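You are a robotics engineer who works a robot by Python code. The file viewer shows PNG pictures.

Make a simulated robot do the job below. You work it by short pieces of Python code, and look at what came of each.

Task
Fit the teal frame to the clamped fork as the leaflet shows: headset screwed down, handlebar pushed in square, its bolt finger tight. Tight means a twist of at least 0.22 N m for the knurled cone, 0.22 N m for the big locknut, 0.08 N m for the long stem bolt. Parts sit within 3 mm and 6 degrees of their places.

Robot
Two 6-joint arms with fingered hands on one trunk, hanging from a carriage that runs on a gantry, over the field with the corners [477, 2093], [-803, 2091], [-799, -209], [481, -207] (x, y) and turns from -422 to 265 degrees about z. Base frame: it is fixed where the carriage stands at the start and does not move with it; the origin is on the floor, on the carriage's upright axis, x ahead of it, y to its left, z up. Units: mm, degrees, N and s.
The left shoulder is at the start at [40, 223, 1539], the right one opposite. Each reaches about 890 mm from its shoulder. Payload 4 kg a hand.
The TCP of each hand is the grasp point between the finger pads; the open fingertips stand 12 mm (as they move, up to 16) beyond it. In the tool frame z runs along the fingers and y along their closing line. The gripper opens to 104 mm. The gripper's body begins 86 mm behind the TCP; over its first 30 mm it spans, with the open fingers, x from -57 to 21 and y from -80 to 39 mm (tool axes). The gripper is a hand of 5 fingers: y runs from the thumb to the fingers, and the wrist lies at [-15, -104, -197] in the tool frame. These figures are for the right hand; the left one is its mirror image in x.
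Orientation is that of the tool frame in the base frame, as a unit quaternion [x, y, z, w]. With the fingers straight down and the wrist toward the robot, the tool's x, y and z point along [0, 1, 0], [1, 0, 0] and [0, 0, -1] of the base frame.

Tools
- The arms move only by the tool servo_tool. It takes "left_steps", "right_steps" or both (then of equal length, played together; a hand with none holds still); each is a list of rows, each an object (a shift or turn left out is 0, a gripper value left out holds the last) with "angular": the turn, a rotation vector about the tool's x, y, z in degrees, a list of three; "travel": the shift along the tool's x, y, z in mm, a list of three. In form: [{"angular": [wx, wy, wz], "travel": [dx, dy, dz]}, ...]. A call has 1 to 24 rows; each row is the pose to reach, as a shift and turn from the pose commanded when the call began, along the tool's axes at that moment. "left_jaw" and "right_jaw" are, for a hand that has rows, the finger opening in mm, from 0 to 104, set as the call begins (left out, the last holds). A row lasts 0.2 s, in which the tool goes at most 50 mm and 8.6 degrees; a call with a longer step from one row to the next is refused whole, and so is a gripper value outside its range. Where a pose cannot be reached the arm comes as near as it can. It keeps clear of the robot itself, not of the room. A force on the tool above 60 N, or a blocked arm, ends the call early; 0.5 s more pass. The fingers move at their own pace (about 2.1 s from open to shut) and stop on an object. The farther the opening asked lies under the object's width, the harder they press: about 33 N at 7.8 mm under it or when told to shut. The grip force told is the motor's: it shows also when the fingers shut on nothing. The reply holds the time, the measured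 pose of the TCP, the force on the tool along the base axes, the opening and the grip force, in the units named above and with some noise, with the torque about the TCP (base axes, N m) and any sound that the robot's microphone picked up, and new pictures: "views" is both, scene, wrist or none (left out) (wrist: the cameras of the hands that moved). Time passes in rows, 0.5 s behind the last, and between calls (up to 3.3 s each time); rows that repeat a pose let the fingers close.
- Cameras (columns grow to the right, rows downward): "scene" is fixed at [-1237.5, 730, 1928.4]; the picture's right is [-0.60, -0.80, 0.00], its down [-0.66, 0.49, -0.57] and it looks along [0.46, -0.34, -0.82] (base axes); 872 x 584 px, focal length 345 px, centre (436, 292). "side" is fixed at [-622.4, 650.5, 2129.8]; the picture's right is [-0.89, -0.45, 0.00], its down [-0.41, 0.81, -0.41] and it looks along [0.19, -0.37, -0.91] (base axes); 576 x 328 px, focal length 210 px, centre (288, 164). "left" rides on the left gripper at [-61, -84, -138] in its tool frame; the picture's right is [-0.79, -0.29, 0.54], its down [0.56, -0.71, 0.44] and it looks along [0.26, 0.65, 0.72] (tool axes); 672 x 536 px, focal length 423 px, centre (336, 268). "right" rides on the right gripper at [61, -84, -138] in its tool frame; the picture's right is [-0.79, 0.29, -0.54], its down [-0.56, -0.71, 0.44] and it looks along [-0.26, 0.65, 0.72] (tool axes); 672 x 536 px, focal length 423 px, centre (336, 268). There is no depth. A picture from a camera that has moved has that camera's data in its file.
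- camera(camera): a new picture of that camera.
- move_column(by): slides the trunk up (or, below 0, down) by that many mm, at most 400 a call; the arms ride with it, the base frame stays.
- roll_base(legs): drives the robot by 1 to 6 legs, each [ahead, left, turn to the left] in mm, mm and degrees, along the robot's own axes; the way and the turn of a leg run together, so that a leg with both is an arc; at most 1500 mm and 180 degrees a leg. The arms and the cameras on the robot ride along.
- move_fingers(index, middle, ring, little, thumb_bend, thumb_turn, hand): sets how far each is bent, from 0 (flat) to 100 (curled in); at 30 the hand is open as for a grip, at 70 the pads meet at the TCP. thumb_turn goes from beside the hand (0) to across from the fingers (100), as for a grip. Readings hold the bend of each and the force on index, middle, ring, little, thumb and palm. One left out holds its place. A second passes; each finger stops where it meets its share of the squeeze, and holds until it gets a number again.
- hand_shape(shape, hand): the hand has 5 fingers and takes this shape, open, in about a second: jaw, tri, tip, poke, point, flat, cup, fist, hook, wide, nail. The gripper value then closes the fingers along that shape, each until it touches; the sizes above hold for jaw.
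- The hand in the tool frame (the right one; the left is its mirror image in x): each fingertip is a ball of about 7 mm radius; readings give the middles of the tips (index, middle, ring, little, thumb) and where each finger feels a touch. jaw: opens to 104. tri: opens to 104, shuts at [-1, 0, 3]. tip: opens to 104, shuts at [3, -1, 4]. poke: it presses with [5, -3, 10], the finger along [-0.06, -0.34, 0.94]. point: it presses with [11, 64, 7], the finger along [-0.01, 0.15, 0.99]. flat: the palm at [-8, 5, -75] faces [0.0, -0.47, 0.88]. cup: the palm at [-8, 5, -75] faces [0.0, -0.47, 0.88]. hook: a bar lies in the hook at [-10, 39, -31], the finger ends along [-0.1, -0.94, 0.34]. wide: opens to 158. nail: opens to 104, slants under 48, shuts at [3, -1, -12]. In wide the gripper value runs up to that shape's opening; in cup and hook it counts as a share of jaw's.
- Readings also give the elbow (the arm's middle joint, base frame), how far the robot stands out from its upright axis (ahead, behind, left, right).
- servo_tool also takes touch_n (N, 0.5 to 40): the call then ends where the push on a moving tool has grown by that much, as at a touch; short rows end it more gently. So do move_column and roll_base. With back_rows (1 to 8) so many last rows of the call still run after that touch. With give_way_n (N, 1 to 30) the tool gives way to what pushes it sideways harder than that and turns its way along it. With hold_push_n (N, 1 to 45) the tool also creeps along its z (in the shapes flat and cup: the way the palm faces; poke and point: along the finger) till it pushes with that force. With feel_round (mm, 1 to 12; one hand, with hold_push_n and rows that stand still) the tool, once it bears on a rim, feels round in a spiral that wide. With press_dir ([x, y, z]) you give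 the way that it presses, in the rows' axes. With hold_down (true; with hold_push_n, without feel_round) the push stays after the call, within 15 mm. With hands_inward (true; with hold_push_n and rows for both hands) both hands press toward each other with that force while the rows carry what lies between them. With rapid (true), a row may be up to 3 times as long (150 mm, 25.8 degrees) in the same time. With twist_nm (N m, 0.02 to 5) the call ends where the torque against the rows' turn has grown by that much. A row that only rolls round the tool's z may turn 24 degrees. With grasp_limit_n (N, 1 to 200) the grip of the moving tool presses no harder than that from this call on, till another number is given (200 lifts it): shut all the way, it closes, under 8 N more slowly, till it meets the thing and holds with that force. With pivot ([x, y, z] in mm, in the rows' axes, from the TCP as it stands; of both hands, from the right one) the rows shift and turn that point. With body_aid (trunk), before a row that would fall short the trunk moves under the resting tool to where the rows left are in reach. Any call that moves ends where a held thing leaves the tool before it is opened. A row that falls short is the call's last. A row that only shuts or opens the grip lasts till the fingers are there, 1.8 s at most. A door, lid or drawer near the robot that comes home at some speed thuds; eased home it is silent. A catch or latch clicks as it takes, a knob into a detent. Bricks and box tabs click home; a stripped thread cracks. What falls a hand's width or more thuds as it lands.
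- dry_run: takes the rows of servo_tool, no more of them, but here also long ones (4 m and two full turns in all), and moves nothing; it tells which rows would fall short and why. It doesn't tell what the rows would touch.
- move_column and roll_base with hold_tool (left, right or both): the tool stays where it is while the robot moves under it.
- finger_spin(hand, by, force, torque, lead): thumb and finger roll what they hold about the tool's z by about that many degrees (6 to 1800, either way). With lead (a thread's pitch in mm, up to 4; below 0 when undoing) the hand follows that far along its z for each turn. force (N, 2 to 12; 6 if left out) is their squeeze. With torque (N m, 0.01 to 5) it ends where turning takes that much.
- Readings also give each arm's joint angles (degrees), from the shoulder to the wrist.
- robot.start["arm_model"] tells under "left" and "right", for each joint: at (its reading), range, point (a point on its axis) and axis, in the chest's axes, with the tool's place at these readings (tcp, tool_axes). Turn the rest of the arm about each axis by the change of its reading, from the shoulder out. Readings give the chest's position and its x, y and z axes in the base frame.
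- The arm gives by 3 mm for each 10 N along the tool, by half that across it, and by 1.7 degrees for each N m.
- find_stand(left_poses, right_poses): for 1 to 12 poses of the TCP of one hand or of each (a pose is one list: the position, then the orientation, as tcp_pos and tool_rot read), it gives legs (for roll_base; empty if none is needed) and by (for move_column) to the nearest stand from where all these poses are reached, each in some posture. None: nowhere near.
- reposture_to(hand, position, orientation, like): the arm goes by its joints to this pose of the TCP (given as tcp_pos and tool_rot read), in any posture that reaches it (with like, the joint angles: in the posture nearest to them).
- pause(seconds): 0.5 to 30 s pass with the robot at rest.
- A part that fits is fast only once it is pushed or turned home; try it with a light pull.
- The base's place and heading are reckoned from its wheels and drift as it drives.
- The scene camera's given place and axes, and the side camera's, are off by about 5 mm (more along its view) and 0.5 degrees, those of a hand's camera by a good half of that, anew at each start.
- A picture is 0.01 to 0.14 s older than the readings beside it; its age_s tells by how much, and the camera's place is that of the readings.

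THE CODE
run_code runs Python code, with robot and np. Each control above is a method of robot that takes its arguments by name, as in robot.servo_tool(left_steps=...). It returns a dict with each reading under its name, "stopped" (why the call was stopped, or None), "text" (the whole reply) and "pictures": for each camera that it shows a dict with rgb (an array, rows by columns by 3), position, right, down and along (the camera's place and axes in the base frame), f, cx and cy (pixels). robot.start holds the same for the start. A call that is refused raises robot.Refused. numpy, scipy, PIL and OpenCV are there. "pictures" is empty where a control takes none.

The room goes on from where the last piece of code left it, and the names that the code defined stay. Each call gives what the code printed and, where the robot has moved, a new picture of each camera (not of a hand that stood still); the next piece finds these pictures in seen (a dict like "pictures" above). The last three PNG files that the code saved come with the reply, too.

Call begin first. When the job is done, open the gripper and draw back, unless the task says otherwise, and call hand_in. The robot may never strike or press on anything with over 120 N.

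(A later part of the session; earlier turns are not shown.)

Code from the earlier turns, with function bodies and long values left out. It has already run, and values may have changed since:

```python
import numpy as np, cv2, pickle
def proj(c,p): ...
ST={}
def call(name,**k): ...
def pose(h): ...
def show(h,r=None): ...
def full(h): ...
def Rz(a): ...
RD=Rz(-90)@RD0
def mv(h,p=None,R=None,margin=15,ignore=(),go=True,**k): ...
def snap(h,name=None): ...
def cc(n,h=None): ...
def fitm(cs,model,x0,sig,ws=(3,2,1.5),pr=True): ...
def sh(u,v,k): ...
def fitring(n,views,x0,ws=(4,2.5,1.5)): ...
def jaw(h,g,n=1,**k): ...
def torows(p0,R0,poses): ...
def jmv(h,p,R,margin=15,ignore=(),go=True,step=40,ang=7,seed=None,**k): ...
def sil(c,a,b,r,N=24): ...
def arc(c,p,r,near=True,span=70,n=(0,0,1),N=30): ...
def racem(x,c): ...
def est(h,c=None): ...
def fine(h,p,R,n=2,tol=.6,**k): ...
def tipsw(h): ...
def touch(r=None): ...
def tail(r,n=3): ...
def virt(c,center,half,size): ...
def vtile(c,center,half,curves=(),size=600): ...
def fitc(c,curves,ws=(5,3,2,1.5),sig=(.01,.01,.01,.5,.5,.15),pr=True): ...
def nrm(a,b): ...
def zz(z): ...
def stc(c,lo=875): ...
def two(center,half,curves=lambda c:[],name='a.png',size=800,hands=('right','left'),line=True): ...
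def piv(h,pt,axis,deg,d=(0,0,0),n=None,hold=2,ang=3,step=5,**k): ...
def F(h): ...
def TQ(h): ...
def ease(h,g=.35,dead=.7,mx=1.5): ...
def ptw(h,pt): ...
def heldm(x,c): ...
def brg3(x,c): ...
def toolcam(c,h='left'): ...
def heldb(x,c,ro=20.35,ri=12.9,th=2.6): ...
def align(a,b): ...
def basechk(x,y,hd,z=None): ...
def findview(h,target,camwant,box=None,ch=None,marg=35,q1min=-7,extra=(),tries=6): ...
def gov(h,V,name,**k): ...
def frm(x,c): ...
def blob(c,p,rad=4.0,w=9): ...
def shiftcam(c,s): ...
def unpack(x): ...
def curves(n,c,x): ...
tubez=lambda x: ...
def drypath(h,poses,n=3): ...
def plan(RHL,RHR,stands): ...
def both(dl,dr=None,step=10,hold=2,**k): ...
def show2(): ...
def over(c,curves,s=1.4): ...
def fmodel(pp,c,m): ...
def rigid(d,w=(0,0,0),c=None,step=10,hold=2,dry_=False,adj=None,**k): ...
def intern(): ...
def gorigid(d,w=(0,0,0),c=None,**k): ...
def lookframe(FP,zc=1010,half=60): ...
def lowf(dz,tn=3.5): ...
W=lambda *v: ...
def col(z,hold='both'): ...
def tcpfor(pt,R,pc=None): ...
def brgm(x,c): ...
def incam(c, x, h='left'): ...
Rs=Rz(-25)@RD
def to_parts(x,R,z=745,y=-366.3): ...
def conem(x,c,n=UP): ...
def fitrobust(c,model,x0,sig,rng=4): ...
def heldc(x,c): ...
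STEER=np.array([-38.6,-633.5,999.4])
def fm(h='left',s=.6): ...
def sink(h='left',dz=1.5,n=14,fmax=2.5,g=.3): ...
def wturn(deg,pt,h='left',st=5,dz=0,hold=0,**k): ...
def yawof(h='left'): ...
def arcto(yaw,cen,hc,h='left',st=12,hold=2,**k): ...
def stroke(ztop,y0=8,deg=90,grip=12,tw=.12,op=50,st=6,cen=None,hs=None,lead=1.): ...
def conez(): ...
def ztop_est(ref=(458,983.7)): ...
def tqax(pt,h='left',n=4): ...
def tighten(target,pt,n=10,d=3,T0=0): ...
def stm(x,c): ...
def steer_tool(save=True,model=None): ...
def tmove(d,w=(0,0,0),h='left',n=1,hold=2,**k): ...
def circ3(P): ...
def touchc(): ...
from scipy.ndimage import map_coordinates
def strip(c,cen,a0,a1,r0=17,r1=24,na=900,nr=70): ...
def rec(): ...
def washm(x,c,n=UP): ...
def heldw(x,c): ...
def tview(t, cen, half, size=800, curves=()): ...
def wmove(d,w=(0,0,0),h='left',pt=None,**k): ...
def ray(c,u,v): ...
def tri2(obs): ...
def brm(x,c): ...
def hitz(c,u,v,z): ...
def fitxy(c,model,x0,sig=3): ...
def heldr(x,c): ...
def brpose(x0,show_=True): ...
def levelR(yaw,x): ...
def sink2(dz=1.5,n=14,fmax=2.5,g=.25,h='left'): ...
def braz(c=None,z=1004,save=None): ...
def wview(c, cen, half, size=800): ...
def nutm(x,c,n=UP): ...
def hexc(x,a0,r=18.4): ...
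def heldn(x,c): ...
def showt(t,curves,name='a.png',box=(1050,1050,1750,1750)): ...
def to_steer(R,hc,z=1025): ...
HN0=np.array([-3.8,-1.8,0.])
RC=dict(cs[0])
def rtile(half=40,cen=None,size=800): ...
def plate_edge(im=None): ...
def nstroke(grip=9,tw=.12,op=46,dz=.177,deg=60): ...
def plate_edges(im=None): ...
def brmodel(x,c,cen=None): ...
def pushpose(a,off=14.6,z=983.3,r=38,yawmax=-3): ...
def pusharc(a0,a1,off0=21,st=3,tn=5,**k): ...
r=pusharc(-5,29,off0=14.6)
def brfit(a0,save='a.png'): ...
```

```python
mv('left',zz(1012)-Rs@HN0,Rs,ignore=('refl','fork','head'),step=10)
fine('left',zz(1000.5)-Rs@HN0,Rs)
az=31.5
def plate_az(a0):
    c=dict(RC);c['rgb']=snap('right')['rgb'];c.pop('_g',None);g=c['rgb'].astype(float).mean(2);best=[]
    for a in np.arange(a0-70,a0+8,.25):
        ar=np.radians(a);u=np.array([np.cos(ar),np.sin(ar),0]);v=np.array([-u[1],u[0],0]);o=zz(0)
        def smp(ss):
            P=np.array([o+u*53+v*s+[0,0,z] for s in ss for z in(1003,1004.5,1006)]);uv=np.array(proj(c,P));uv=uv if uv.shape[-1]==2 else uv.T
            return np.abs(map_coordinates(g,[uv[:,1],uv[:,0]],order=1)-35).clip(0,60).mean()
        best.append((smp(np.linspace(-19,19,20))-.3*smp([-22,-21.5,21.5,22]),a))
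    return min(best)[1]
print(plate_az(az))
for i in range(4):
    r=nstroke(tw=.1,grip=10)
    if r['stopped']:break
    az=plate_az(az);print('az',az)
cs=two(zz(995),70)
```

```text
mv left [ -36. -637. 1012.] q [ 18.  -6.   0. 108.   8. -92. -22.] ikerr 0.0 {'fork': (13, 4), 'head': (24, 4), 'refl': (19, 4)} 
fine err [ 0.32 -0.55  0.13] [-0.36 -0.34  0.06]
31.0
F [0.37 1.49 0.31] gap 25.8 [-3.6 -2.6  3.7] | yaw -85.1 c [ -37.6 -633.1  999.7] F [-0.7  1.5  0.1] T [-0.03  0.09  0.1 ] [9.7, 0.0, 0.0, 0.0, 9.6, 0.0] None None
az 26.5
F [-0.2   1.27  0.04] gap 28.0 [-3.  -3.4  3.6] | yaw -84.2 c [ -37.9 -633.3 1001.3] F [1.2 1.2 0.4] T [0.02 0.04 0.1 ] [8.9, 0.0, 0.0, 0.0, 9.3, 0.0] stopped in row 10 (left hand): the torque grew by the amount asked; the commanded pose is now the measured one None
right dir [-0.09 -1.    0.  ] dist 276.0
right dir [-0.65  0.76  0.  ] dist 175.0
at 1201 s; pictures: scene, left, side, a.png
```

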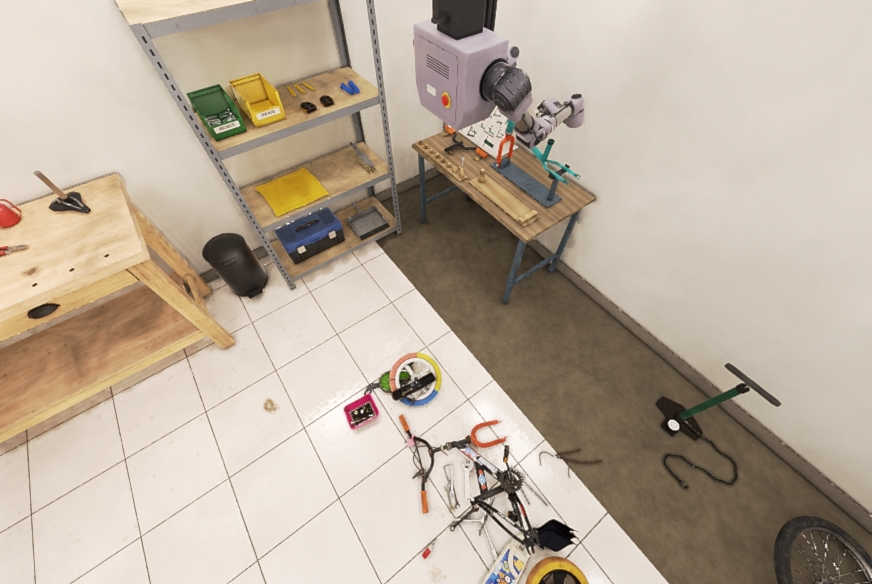

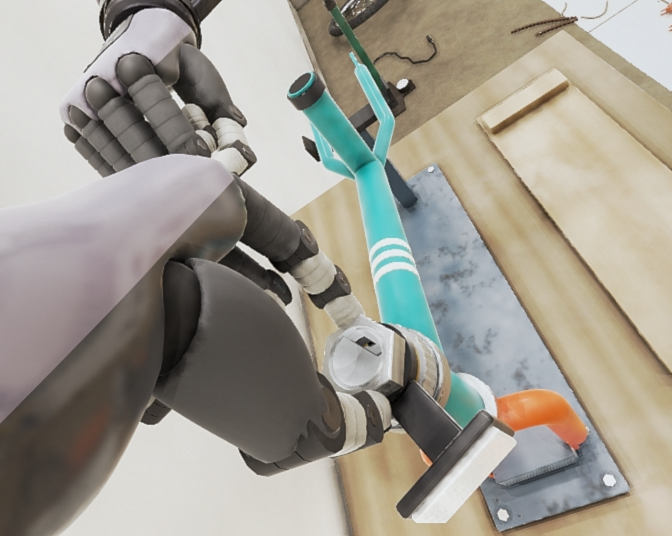

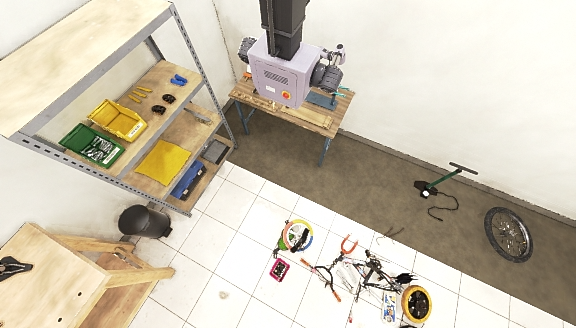

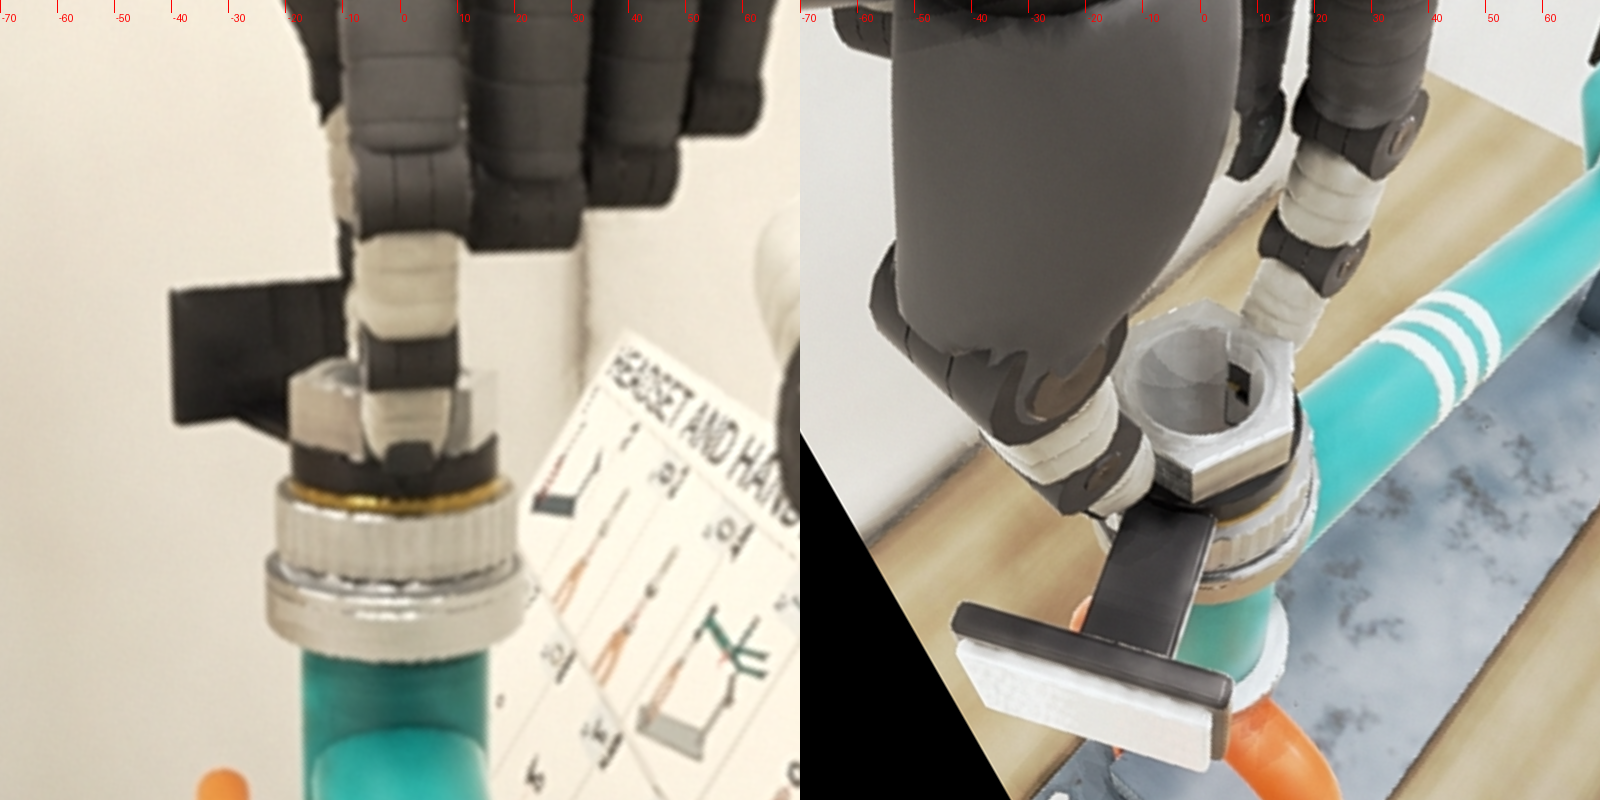

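```python
jaw('left',48,2);wmove([0,0,40],n=6,touch_n=3)
arcto(-25,zz(1040),HN0,st=8)
az=brfit(26);print(az,plate_az(az))
jaw('left',78,2);TT=np.array(ST['left_fingertips'][4]);print(TT)
def pushcw(a,off=14.6,z=984.5,r=38,yaw=-15):
    u=np.array([np.cos(np.radians(a)),np.sin(np.radians(a)),0]);v=np.array([-u[1],u[0],0]);R=Rz(yaw)@RD
    return zz(z)+u*r+v*off-R@TT,R
p,R=pushcw(az,22,1030);mv('left',p,R,ignore=('refl','fork','head'))
p,R=pushcw(az,22,1008);fine('left',p,R);print(tipsw('left'))
cs=two(zz(995),70,lambda c:brmodel([az,0,0,0],c))
```

```text
27.44856094016581 25.698560940165805
[ -0.2 -47.3   3.3]
mv left [ -27. -642. 1033.] q [ 19.  -8.   0. 109.   1. -92. -14.] ikerr 0.0 {'fork': (38, 4), 'refl': (27, 4)} 
fine err [0.54 0.16 1.18] [-0.05 -0.27  0.14]
[[ -47.32 -682.69 1007.81]
 [ -15.51 -640.19 1060.07]
 [  -0.5  -641.51 1068.96]
 [  16.04 -643.03 1074.76]
 [ -14.79 -595.95 1009.74]]
right dir [-0.09 -1.    0.  ] dist 276.0
right dir [-0.96 -0.28  0.  ] dist 180.0
at 1210 s; pictures: scene, left, side, a.png
```

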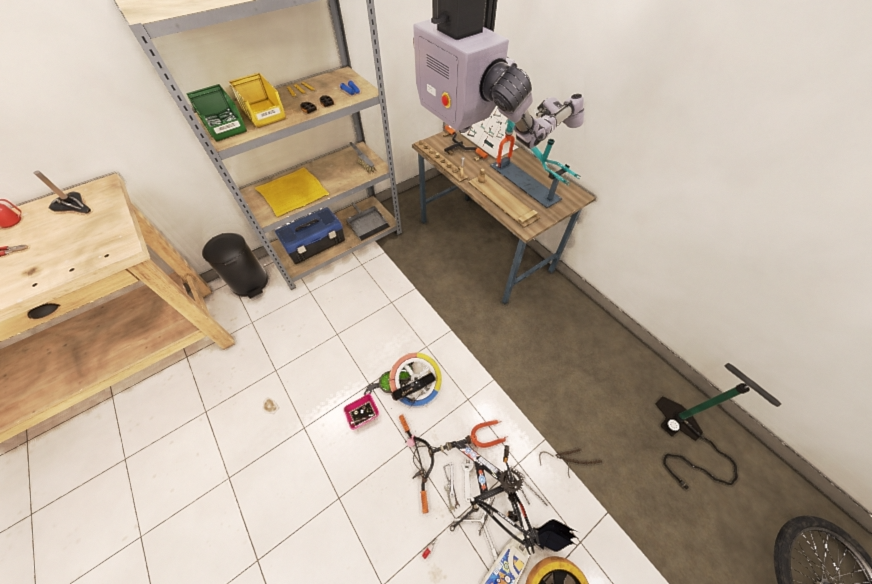

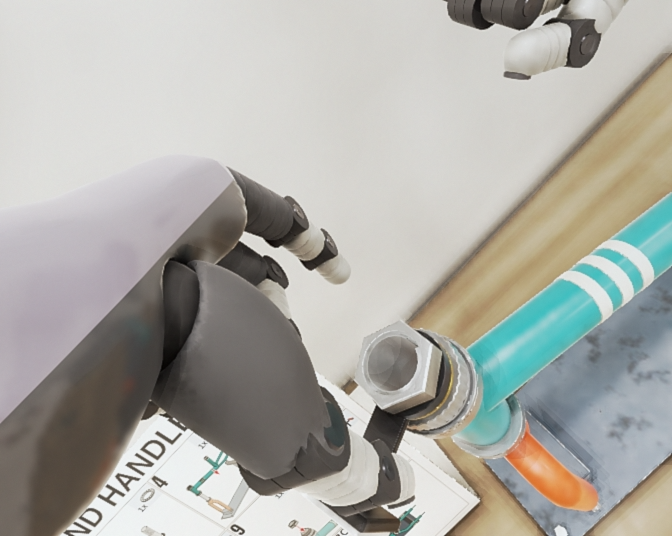

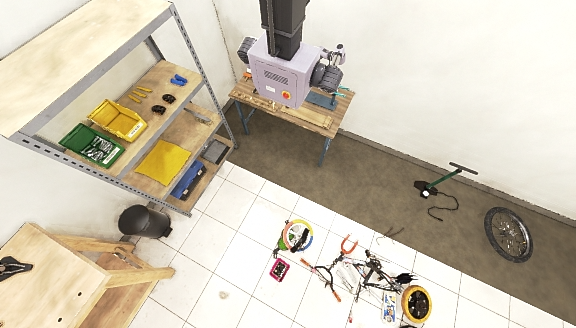

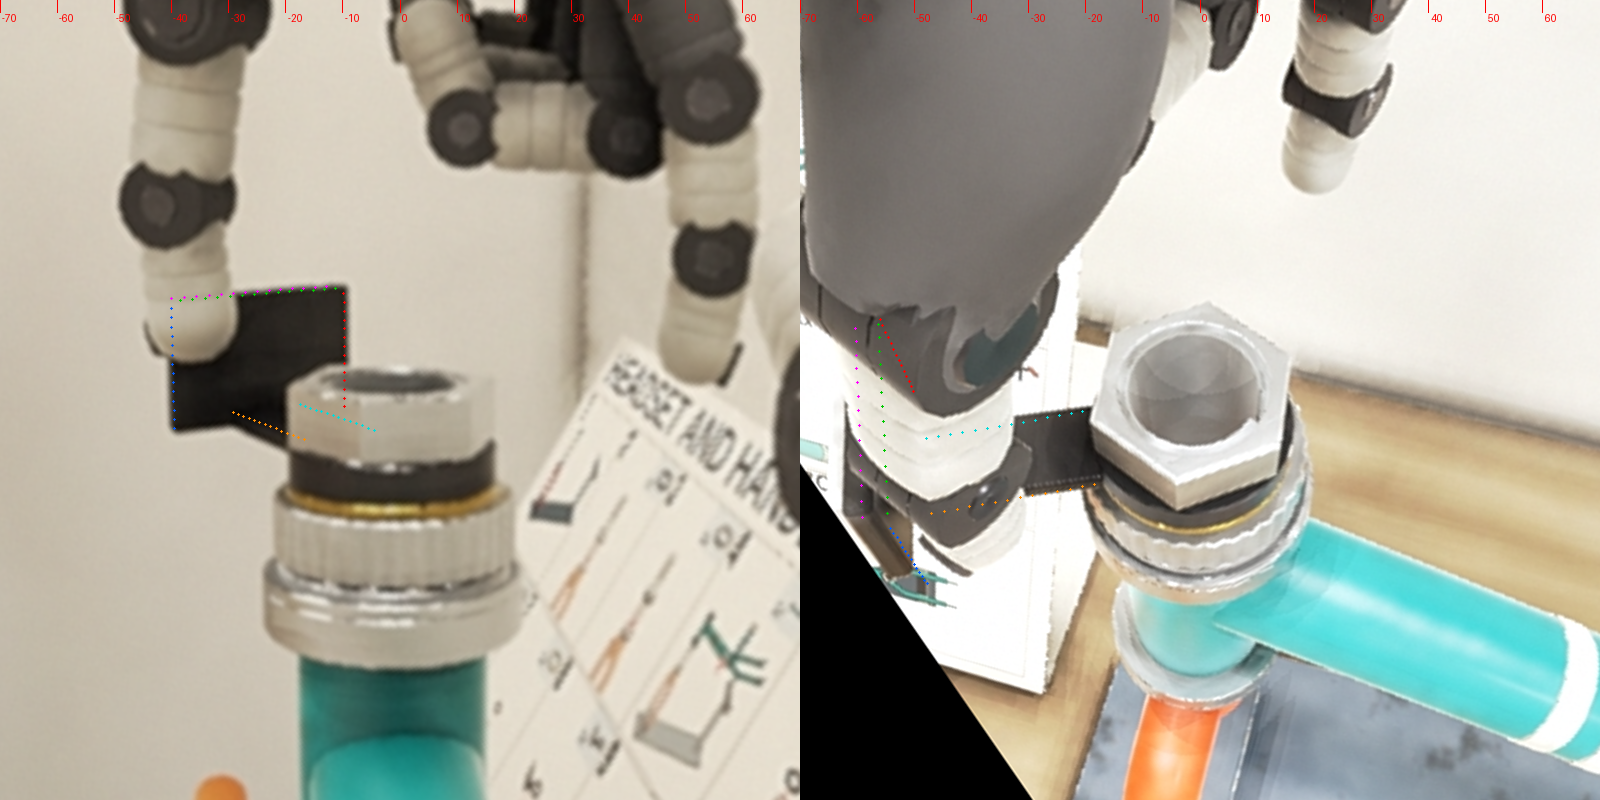

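```python
def plate_az2(a0,c=None,save=None):
    c=c or cc(snap('right'))
    x=fitm([c],lambda x,c:sil(c,zz(938)+[0,x[0],0],zz(950)+[0,x[0],0],16.7,12),np.array([0.]),[3],(4,3,2),pr=False);dy=x[0]
    g=c['rgb'].astype(float).mean(2);best=[];o=zz(0)+[0,dy,0]
    def edge(a,s):
        ar=np.radians(a);u=np.array([np.cos(ar),np.sin(ar),0]);v=np.array([-u[1],u[0],0])
        P=np.array([o+u*53+v*ss+[0,0,z] for ss in s for z in(1003,1004.5,1006)]);uv=np.array(proj(c,P));uv=uv if uv.shape[-1]==2 else uv.T
        return map_coordinates(g,[uv[:,1],uv[:,0]],order=1).mean()
    A=np.arange(a0-12,a0+12,.1)
    l=np.array([edge(a,[20.8])-edge(a,[19.2]) for a in A]);r=np.array([edge(a,[-20.8])-edge(a,[-19.2]) for a in A])
    return round(dy,1),A[l.argmax()].round(1),A[r.argmax()].round(1),l.max().round(),r.max().round()
print(plate_az2(26))
r=wmove([0,0,-23.5],n=10,touch_n=2.5);show('left')
p,R=pose('left');P0,_=pushcw(az,22);err=(p-P0)*[0,0,1]
poses=[(pushcw(a)[0]+err,R) for a in np.linspace(az,8,9)]
r=call('servo_tool',left_steps=torows(p,R,poses+[poses[-1]]),touch_n=6);print(r['stopped'],F('left'),ST['left_finger forces'])
print(plate_az2(6))
cs=two(zz(995),70,lambda c:brmodel([6,0,0,0],c))
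```

```text
(np.float64(1.5), np.float64(32.2), np.float64(24.9), np.float64(33.0), np.float64(140.0))
left p [ -27.  -641.8  988.7] F [-0.8  0.2  0.2] T [-0.02  0.02 -0.02] gap 81.3 grip 0.1 ff [0.1, 0.0, 0.1, 0.0, 0.1, 0.0] stop None
stopped in row 8 (left hand): the force on the tool changed by as much as was asked; the commanded pose now lies on the row's line, as far along as the tool got [-3.3  4.1  1. ] [0.0, 0.0, 0.0, 0.1, 5.7, 0.1]
(np.float64(0.8), np.float64(-1.6), np.float64(-5.9), np.float64(22.0), np.float64(1.0))
right dir [-0.1 -1.   0. ] dist 277.0
right dir [-0.97 -0.24  0.  ] dist 153.0
at 1215 s; pictures: scene, left, side, a.png
```

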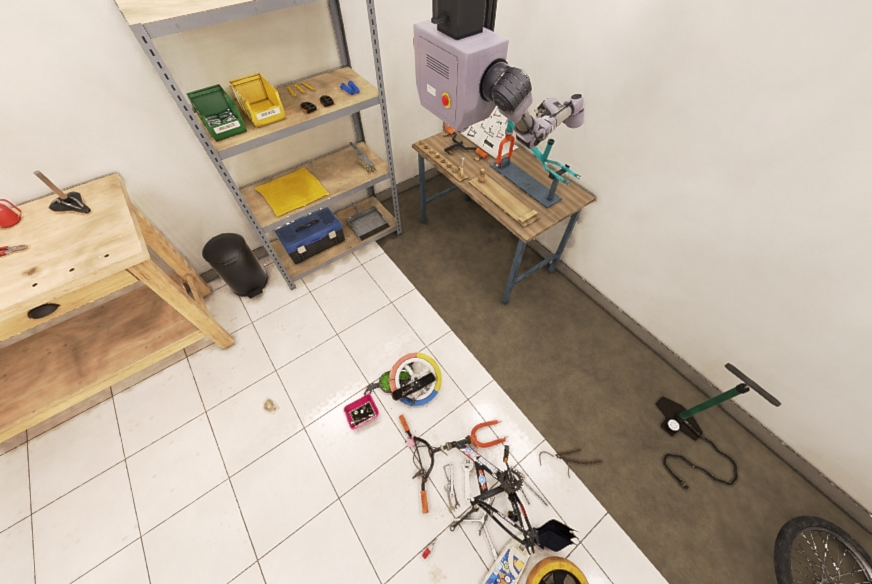

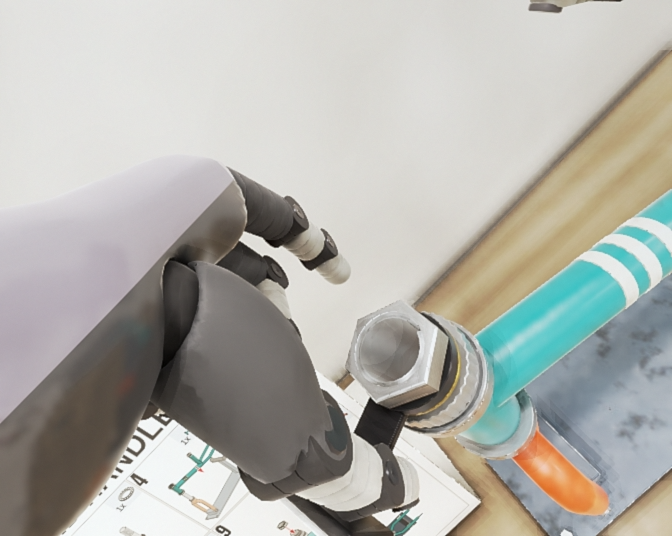

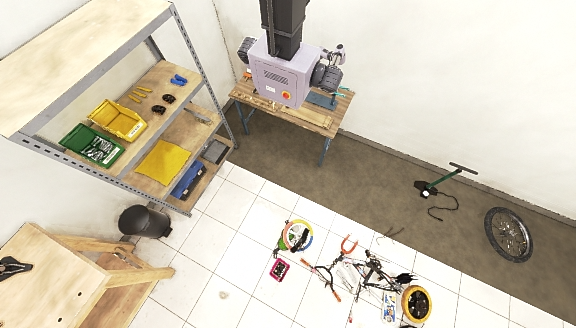

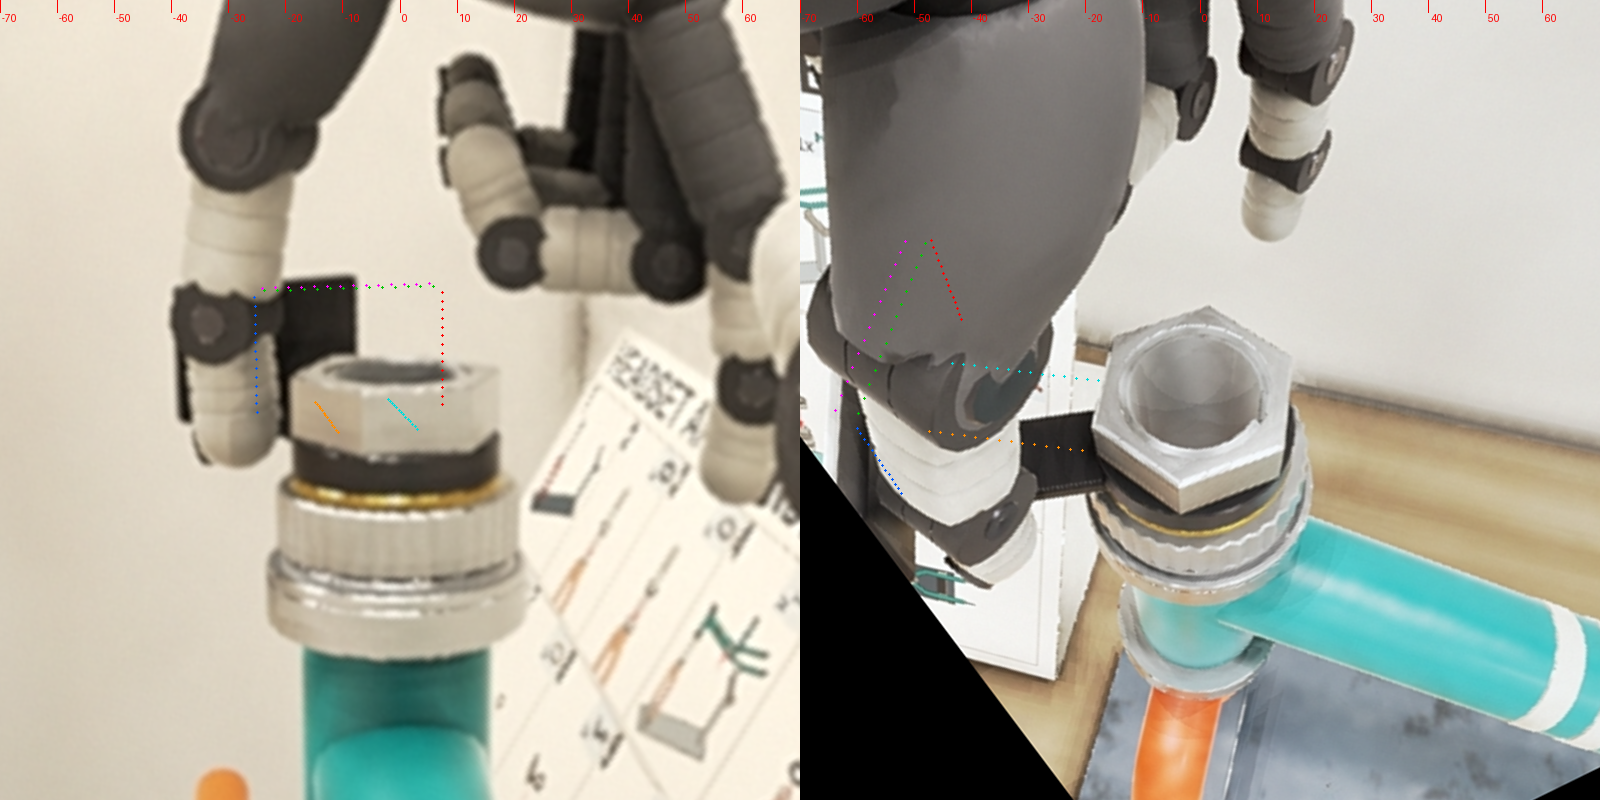

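```python
wmove([-4,9,0],n=3);show('left')
wmove([0,0,45],n=8,touch_n=3)
jaw('left',46,2)
mv('left',zz(1035)-Rs@HN0,Rs,ignore=('refl','fork','head'))
print(plate_az2(25))
Ry85=Rz(-84)@RD
arcto(-84,zz(1030),HN0,st=8)
mv('left',zz(1012)-Ry85@HN0,Ry85,ignore=('refl','fork','head'),step=10)
fine('left',zz(1000.5)-Ry85@HN0,Ry85)
def nback(deg=60,grip=12,reopen=True):
    jaw('left',10,4,grasp_limit_n=grip);f=fm();tc=[t for t in ST['left_touch'] if t is not None];print('F',f,ST['left_finger_gap'],np.round(np.mean(tc,0),1))
    for k in range(int(deg//15)): r=wturn(-15,HN0,st=3,dz=-.04,twist_nm=.3)
    jaw('left',46,1)
nback()
print(plate_az2(25))
cs=two(zz(995),70)
```

```text
left p [ -21.8 -645.5  987.2] F [ 0.2  0.2 -1. ] T [ 0.01 -0.01 -0.01] gap 78.9 grip 0.1 ff [0.0, 0.1, 0.0, 0.1, 0.2, 0.0] stop None
mv left [ -36. -637. 1035.] q [ 20.  -7.   0. 110.   8. -95. -21.] ikerr 0.0 {'fork': (28, 4), 'head': (43, 4), 'refl': (22, 4)} 
(np.float64(1.2), np.float64(24.1), np.float64(23.9), np.float64(152.0), np.float64(148.0))
mv left [ -40. -637. 1012.] q [  31.    4.    0.   91.   44. -111.  -65.] ikerr 0.0 {'fork': (14, 4), 'head': (25, 4), 'refl': (5, 4)} 
fine err [-0.52  0.42  1.95] [0.11 0.1  0.04]
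F [2.39 1.08 0.09] 26.7 [-3.6 -1.4  3.7]
yaw -68.8 c [ -38.7 -633.3 1001.3] F [ 1.6 -0.1  0.5] T [ 0.01  0.   -0.16] [10.8, 0.1, 0.1, 0.0, 11.8, 0.0] None None
yaw -54.0 c [ -37.9 -633.7 1000.4] F [ 2.  -0.5 -0.1] T [ 0.01  0.01 -0.12] [10.5, 0.0, 0.0, 0.0, 12.1, 0.0] None None
yaw -38.8 c [ -37.2 -634.6 1002. ] F [ 4.7 -0.9 -0.4] T [ 0.03  0.02 -0.09] [10.1, 0.0, 0.1, 0.0, 12.6, 0.0] None None
yaw -24.2 c [ -36.9 -633.3 1001.4] F [ 4.7 -0.7 -0.7] T [ 0.   -0.05 -0.1 ] [10.3, 0.0, 0.0, 0.0, 12.6, 0.0] None None
(np.float64(1.2), np.float64(24.4), np.float64(24.2), np.float64(153.0), np.float64(140.0))
right dir [-0.09 -1.    0.  ] dist 276.0
right dir [-0.99 -0.17  0.  ] dist 176.0
at 1236 s; pictures: scene, left, side, a.png
```

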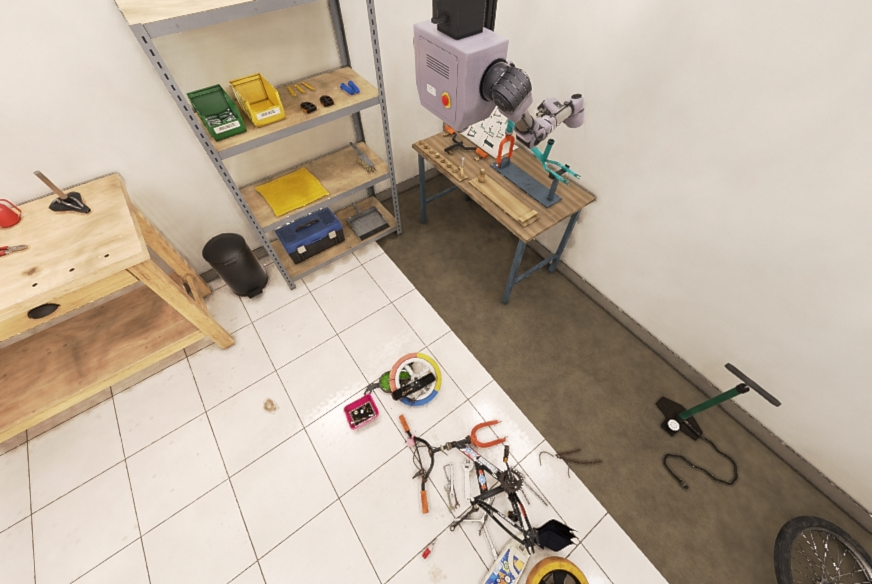

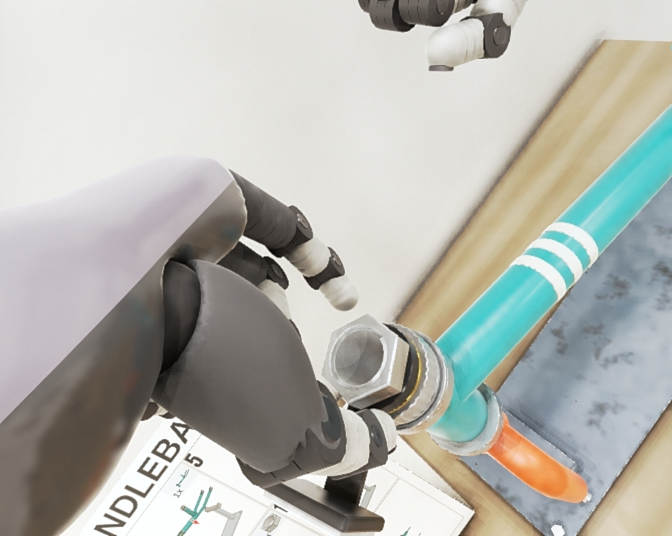

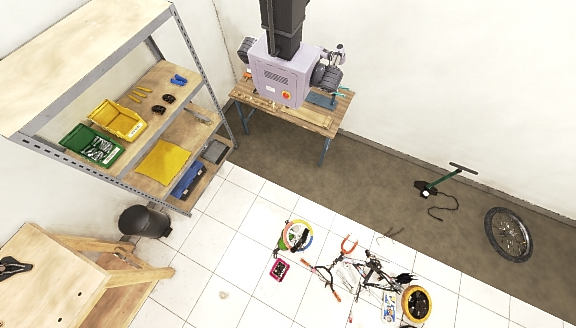

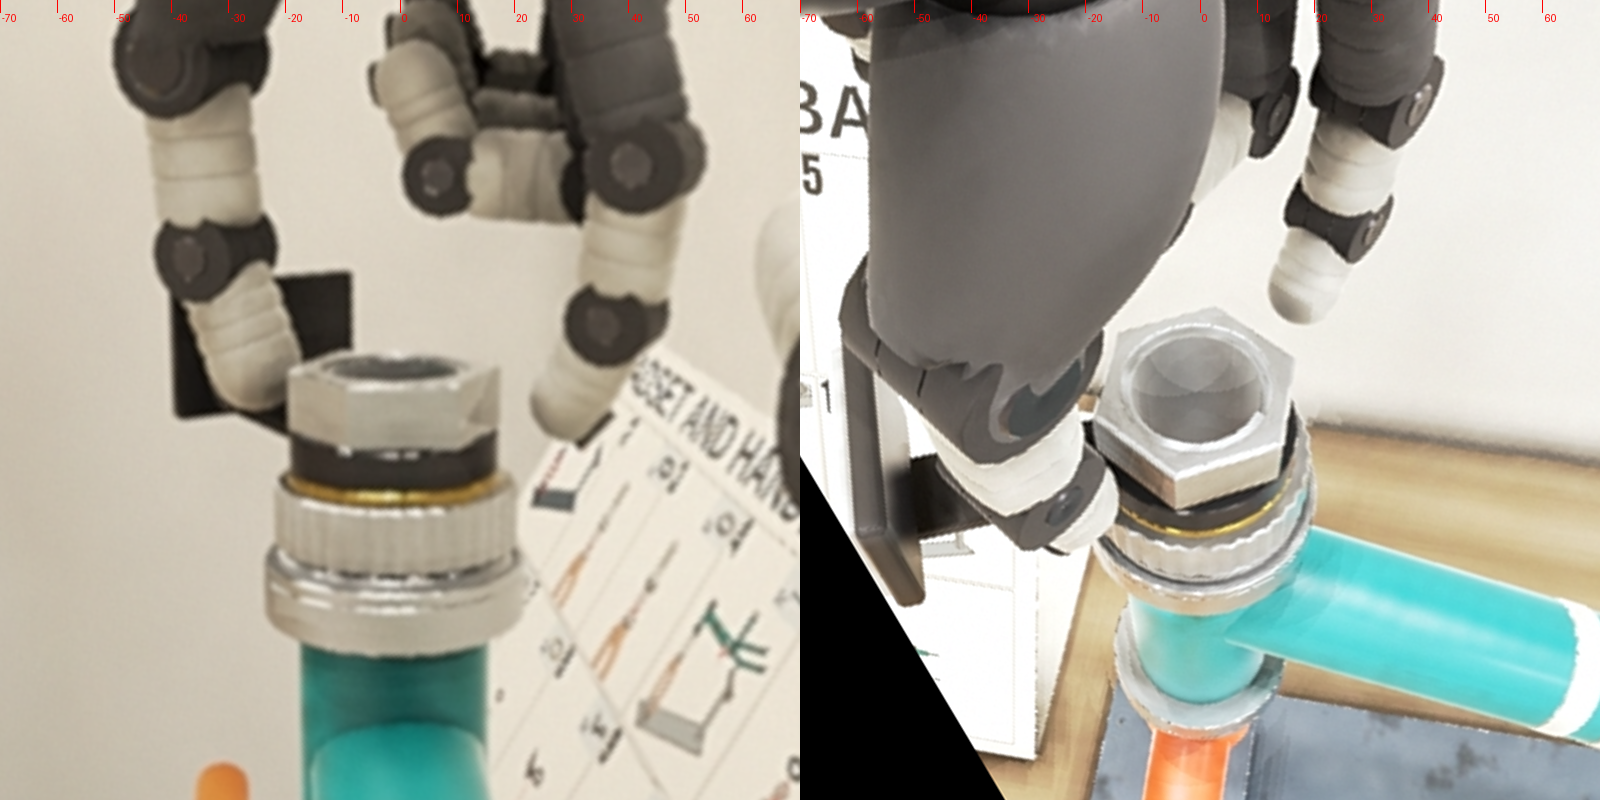

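```python
wturn(60,HN0,st=10,hold=2)
d=(STEER-ptw('left',HN0))[:2];wmove([d[0]*.6,d[1]*.6,0],hold=1)
nback()
print(plate_az2(25))
wmove([0,0,35],n=6,touch_n=3)
az=plate_az2(25)[2];print(az)
jaw('left',78,2)
p,R=pushcw(az,22,1030);mv('left',p,R,ignore=('refl','fork','head'))
p,R=pushcw(az,22,1008);fine('left',p,R)
r=wmove([0,0,984.8-tipsw('left')[4][2]],n=10,touch_n=2.5);show('left')
p,R=pose('left');P0,_=pushcw(az,22);err=(p-P0)*[0,0,1]
poses=[(pushcw(a)[0]+err,R) for a in np.linspace(az,10,8)]
r=call('servo_tool',left_steps=torows(p,R,poses+[poses[-1]]),touch_n=3);print(r['stopped'],F('left'),ST['left_finger forces'])
print(plate_az2(14))
cs=two(zz(995),70,lambda c:brmodel([10,0,0,0],c))
```

```text
yaw -83.8 c [ -38.7 -633.8 1001.1] F [-0.7  0.6  0.5] T [ 0.01  0.02 -0.03] [0.0, 0.0, 0.0, 0.0, 0.0, 0.0] None None
F [ 2.04  0.66 -0.25] 27.8 [-3.4 -2.1  3.6]
yaw -69.0 c [ -38.1 -631.9 1002.1] F [2.6 1.5 0.8] T [ 0.    0.   -0.03] [9.9, 0.1, 0.0, 0.0, 12.4, 0.1] None None
yaw -54.0 c [ -38.5 -632.  1001.3] F [ 3.8 -0.8 -0.5] T [-0.04 -0.01 -0.02] [9.9, 0.0, 0.0, 0.1, 11.9, 0.0] None None
yaw -38.9 c [ -38.5 -633.3 1002.2] F [ 2.5  0.4 -0.1] T [-0.03 -0.01 -0.03] [9.8, 0.0, 0.0, 0.0, 12.7, 0.1] None None
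yaw -23.9 c [ -38.5 -633.5 1001.3] F [2.7 0.8 1.1] T [-0.05  0.   -0.05] [10.0, 0.0, 0.0, 0.0, 12.5, 0.1] None None
(np.float64(1.2), np.float64(26.3), np.float64(26.1), np.float64(161.0), np.float64(147.0))
26.1
mv left [ -26. -643. 1033.] q [ 20.  -8.   0. 109.   1. -92. -14.] ikerr 0.0 {'fork': (39, 4), 'refl': (27, 4)} 
fine err [ 0.19 -0.08  1.78] [ 0.12 -0.53 -0.33]
left p [ -25.2 -643.   986.7] F [-0.4  1.3  0.2] T [-0.02 -0.01 -0.01] gap 80.3 grip 0.1 ff [0.0, 0.0, 0.1, 0.0, 0.0, 0.0] stop None
None [ 0.2  0.7 -0.9] [0.0, 0.1, 0.0, 0.0, 0.0, 0.1]
(np.float64(1.2), np.float64(14.2), np.float64(6.4), np.float64(120.0), np.float64(135.0))
right dir [-0.09 -1.    0.  ] dist 276.0
right dir [-0.98 -0.21  0.  ] dist 147.0
at 1257 s; pictures: scene, left, side, a.png
```

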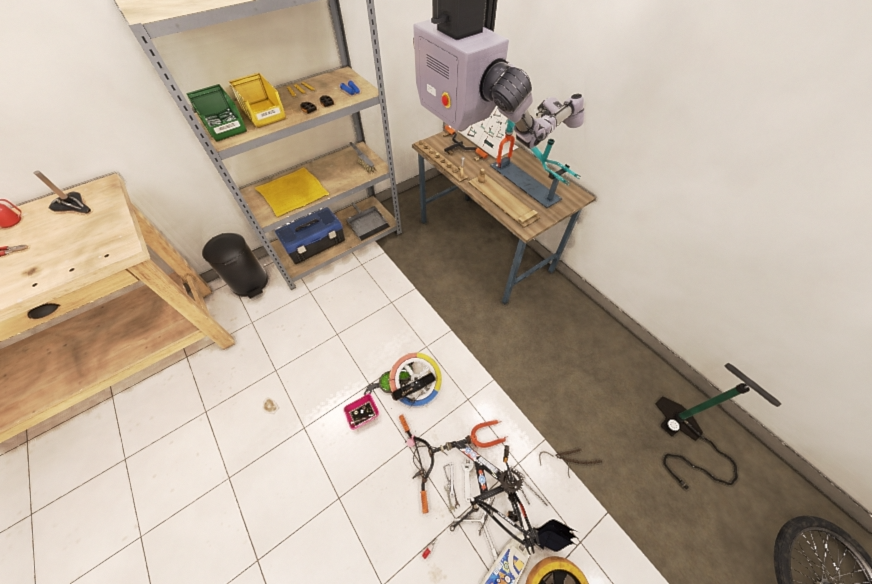

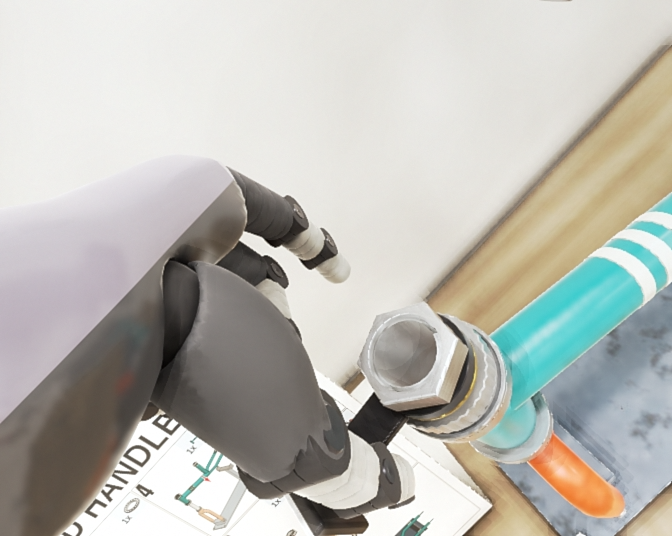

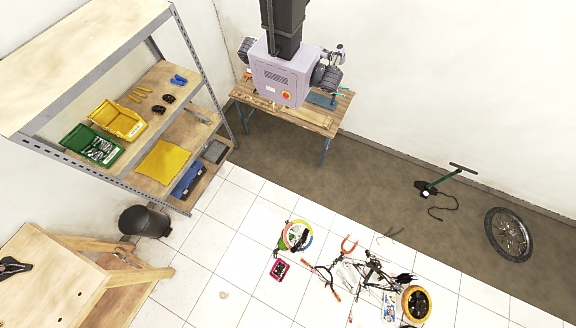

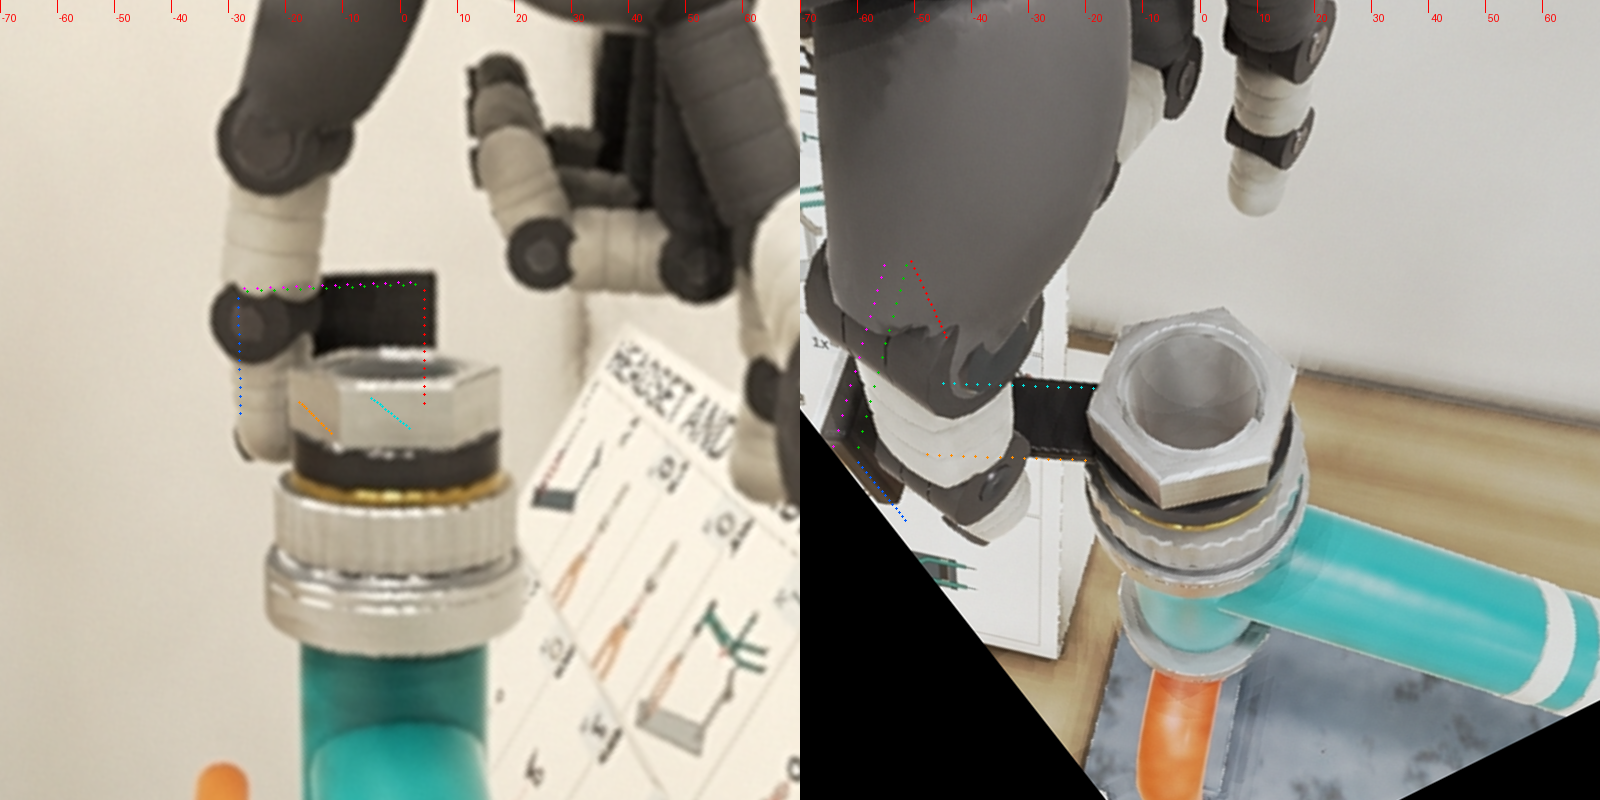

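```python
wmove([0,-.9,0]);print(plate_az2(5))
wmove([0,7,0],n=2);wmove([0,0,45],n=8,touch_n=3)
jaw('left',46,2)
mv('left',zz(1035)-Rs@HN0,Rs,ignore=('refl','fork','head'))
print(plate_az2(5))
R24=Rz(-24)@RD
mv('left',zz(1012)-R24@HN0,R24,ignore=('refl','fork','head'),step=10)
fine('left',zz(1000.3)-R24@HN0,R24)
r=nstroke(tw=.2,grip=11);print(plate_az2(2))
cs=two(zz(995),70,lambda c:brmodel([0,0,0,0],c))
```

```text
(np.float64(1.2), np.float64(12.2), np.float64(3.5), np.float64(131.0), np.float64(152.0))
mv left [ -36. -637. 1035.] q [ 20.  -7.   0. 110.   8. -95. -21.] ikerr 0.0 {'fork': (27, 4), 'head': (42, 4), 'refl': (19, 4)} 
(np.float64(1.1), np.float64(2.8), np.float64(3.5), np.float64(144.0), np.float64(132.0))
mv left [ -36. -637. 1012.] q [ 18.  -7.   0. 108.   8. -91. -21.] ikerr 0.0 {'fork': (12, 4), 'head': (24, 4), 'refl': (20, 4)} 
fine err [-0.78 -0.78  0.71] [ 0.36 -0.13 -0.31]
F [-0.31  1.35  0.13] gap 26.9 [-3.2 -3.   3.8] | yaw -84.2 c [ -39.1 -633.6 1000.7] F [0.2 1.3 0.8] T [-0.02 -0.01  0.04] [5.6, 0.0, 0.0, 0.2, 5.8, 0.0] None None
(np.float64(1.2), np.float64(-5.3), np.float64(-4.5), np.float64(173.0), np.float64(161.0))
right dir [-0.09 -1.    0.  ] dist 276.0
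right dir [-0.98 -0.18  0.  ] dist 174.0
at 1276 s; pictures: scene, left, side, a.png
```

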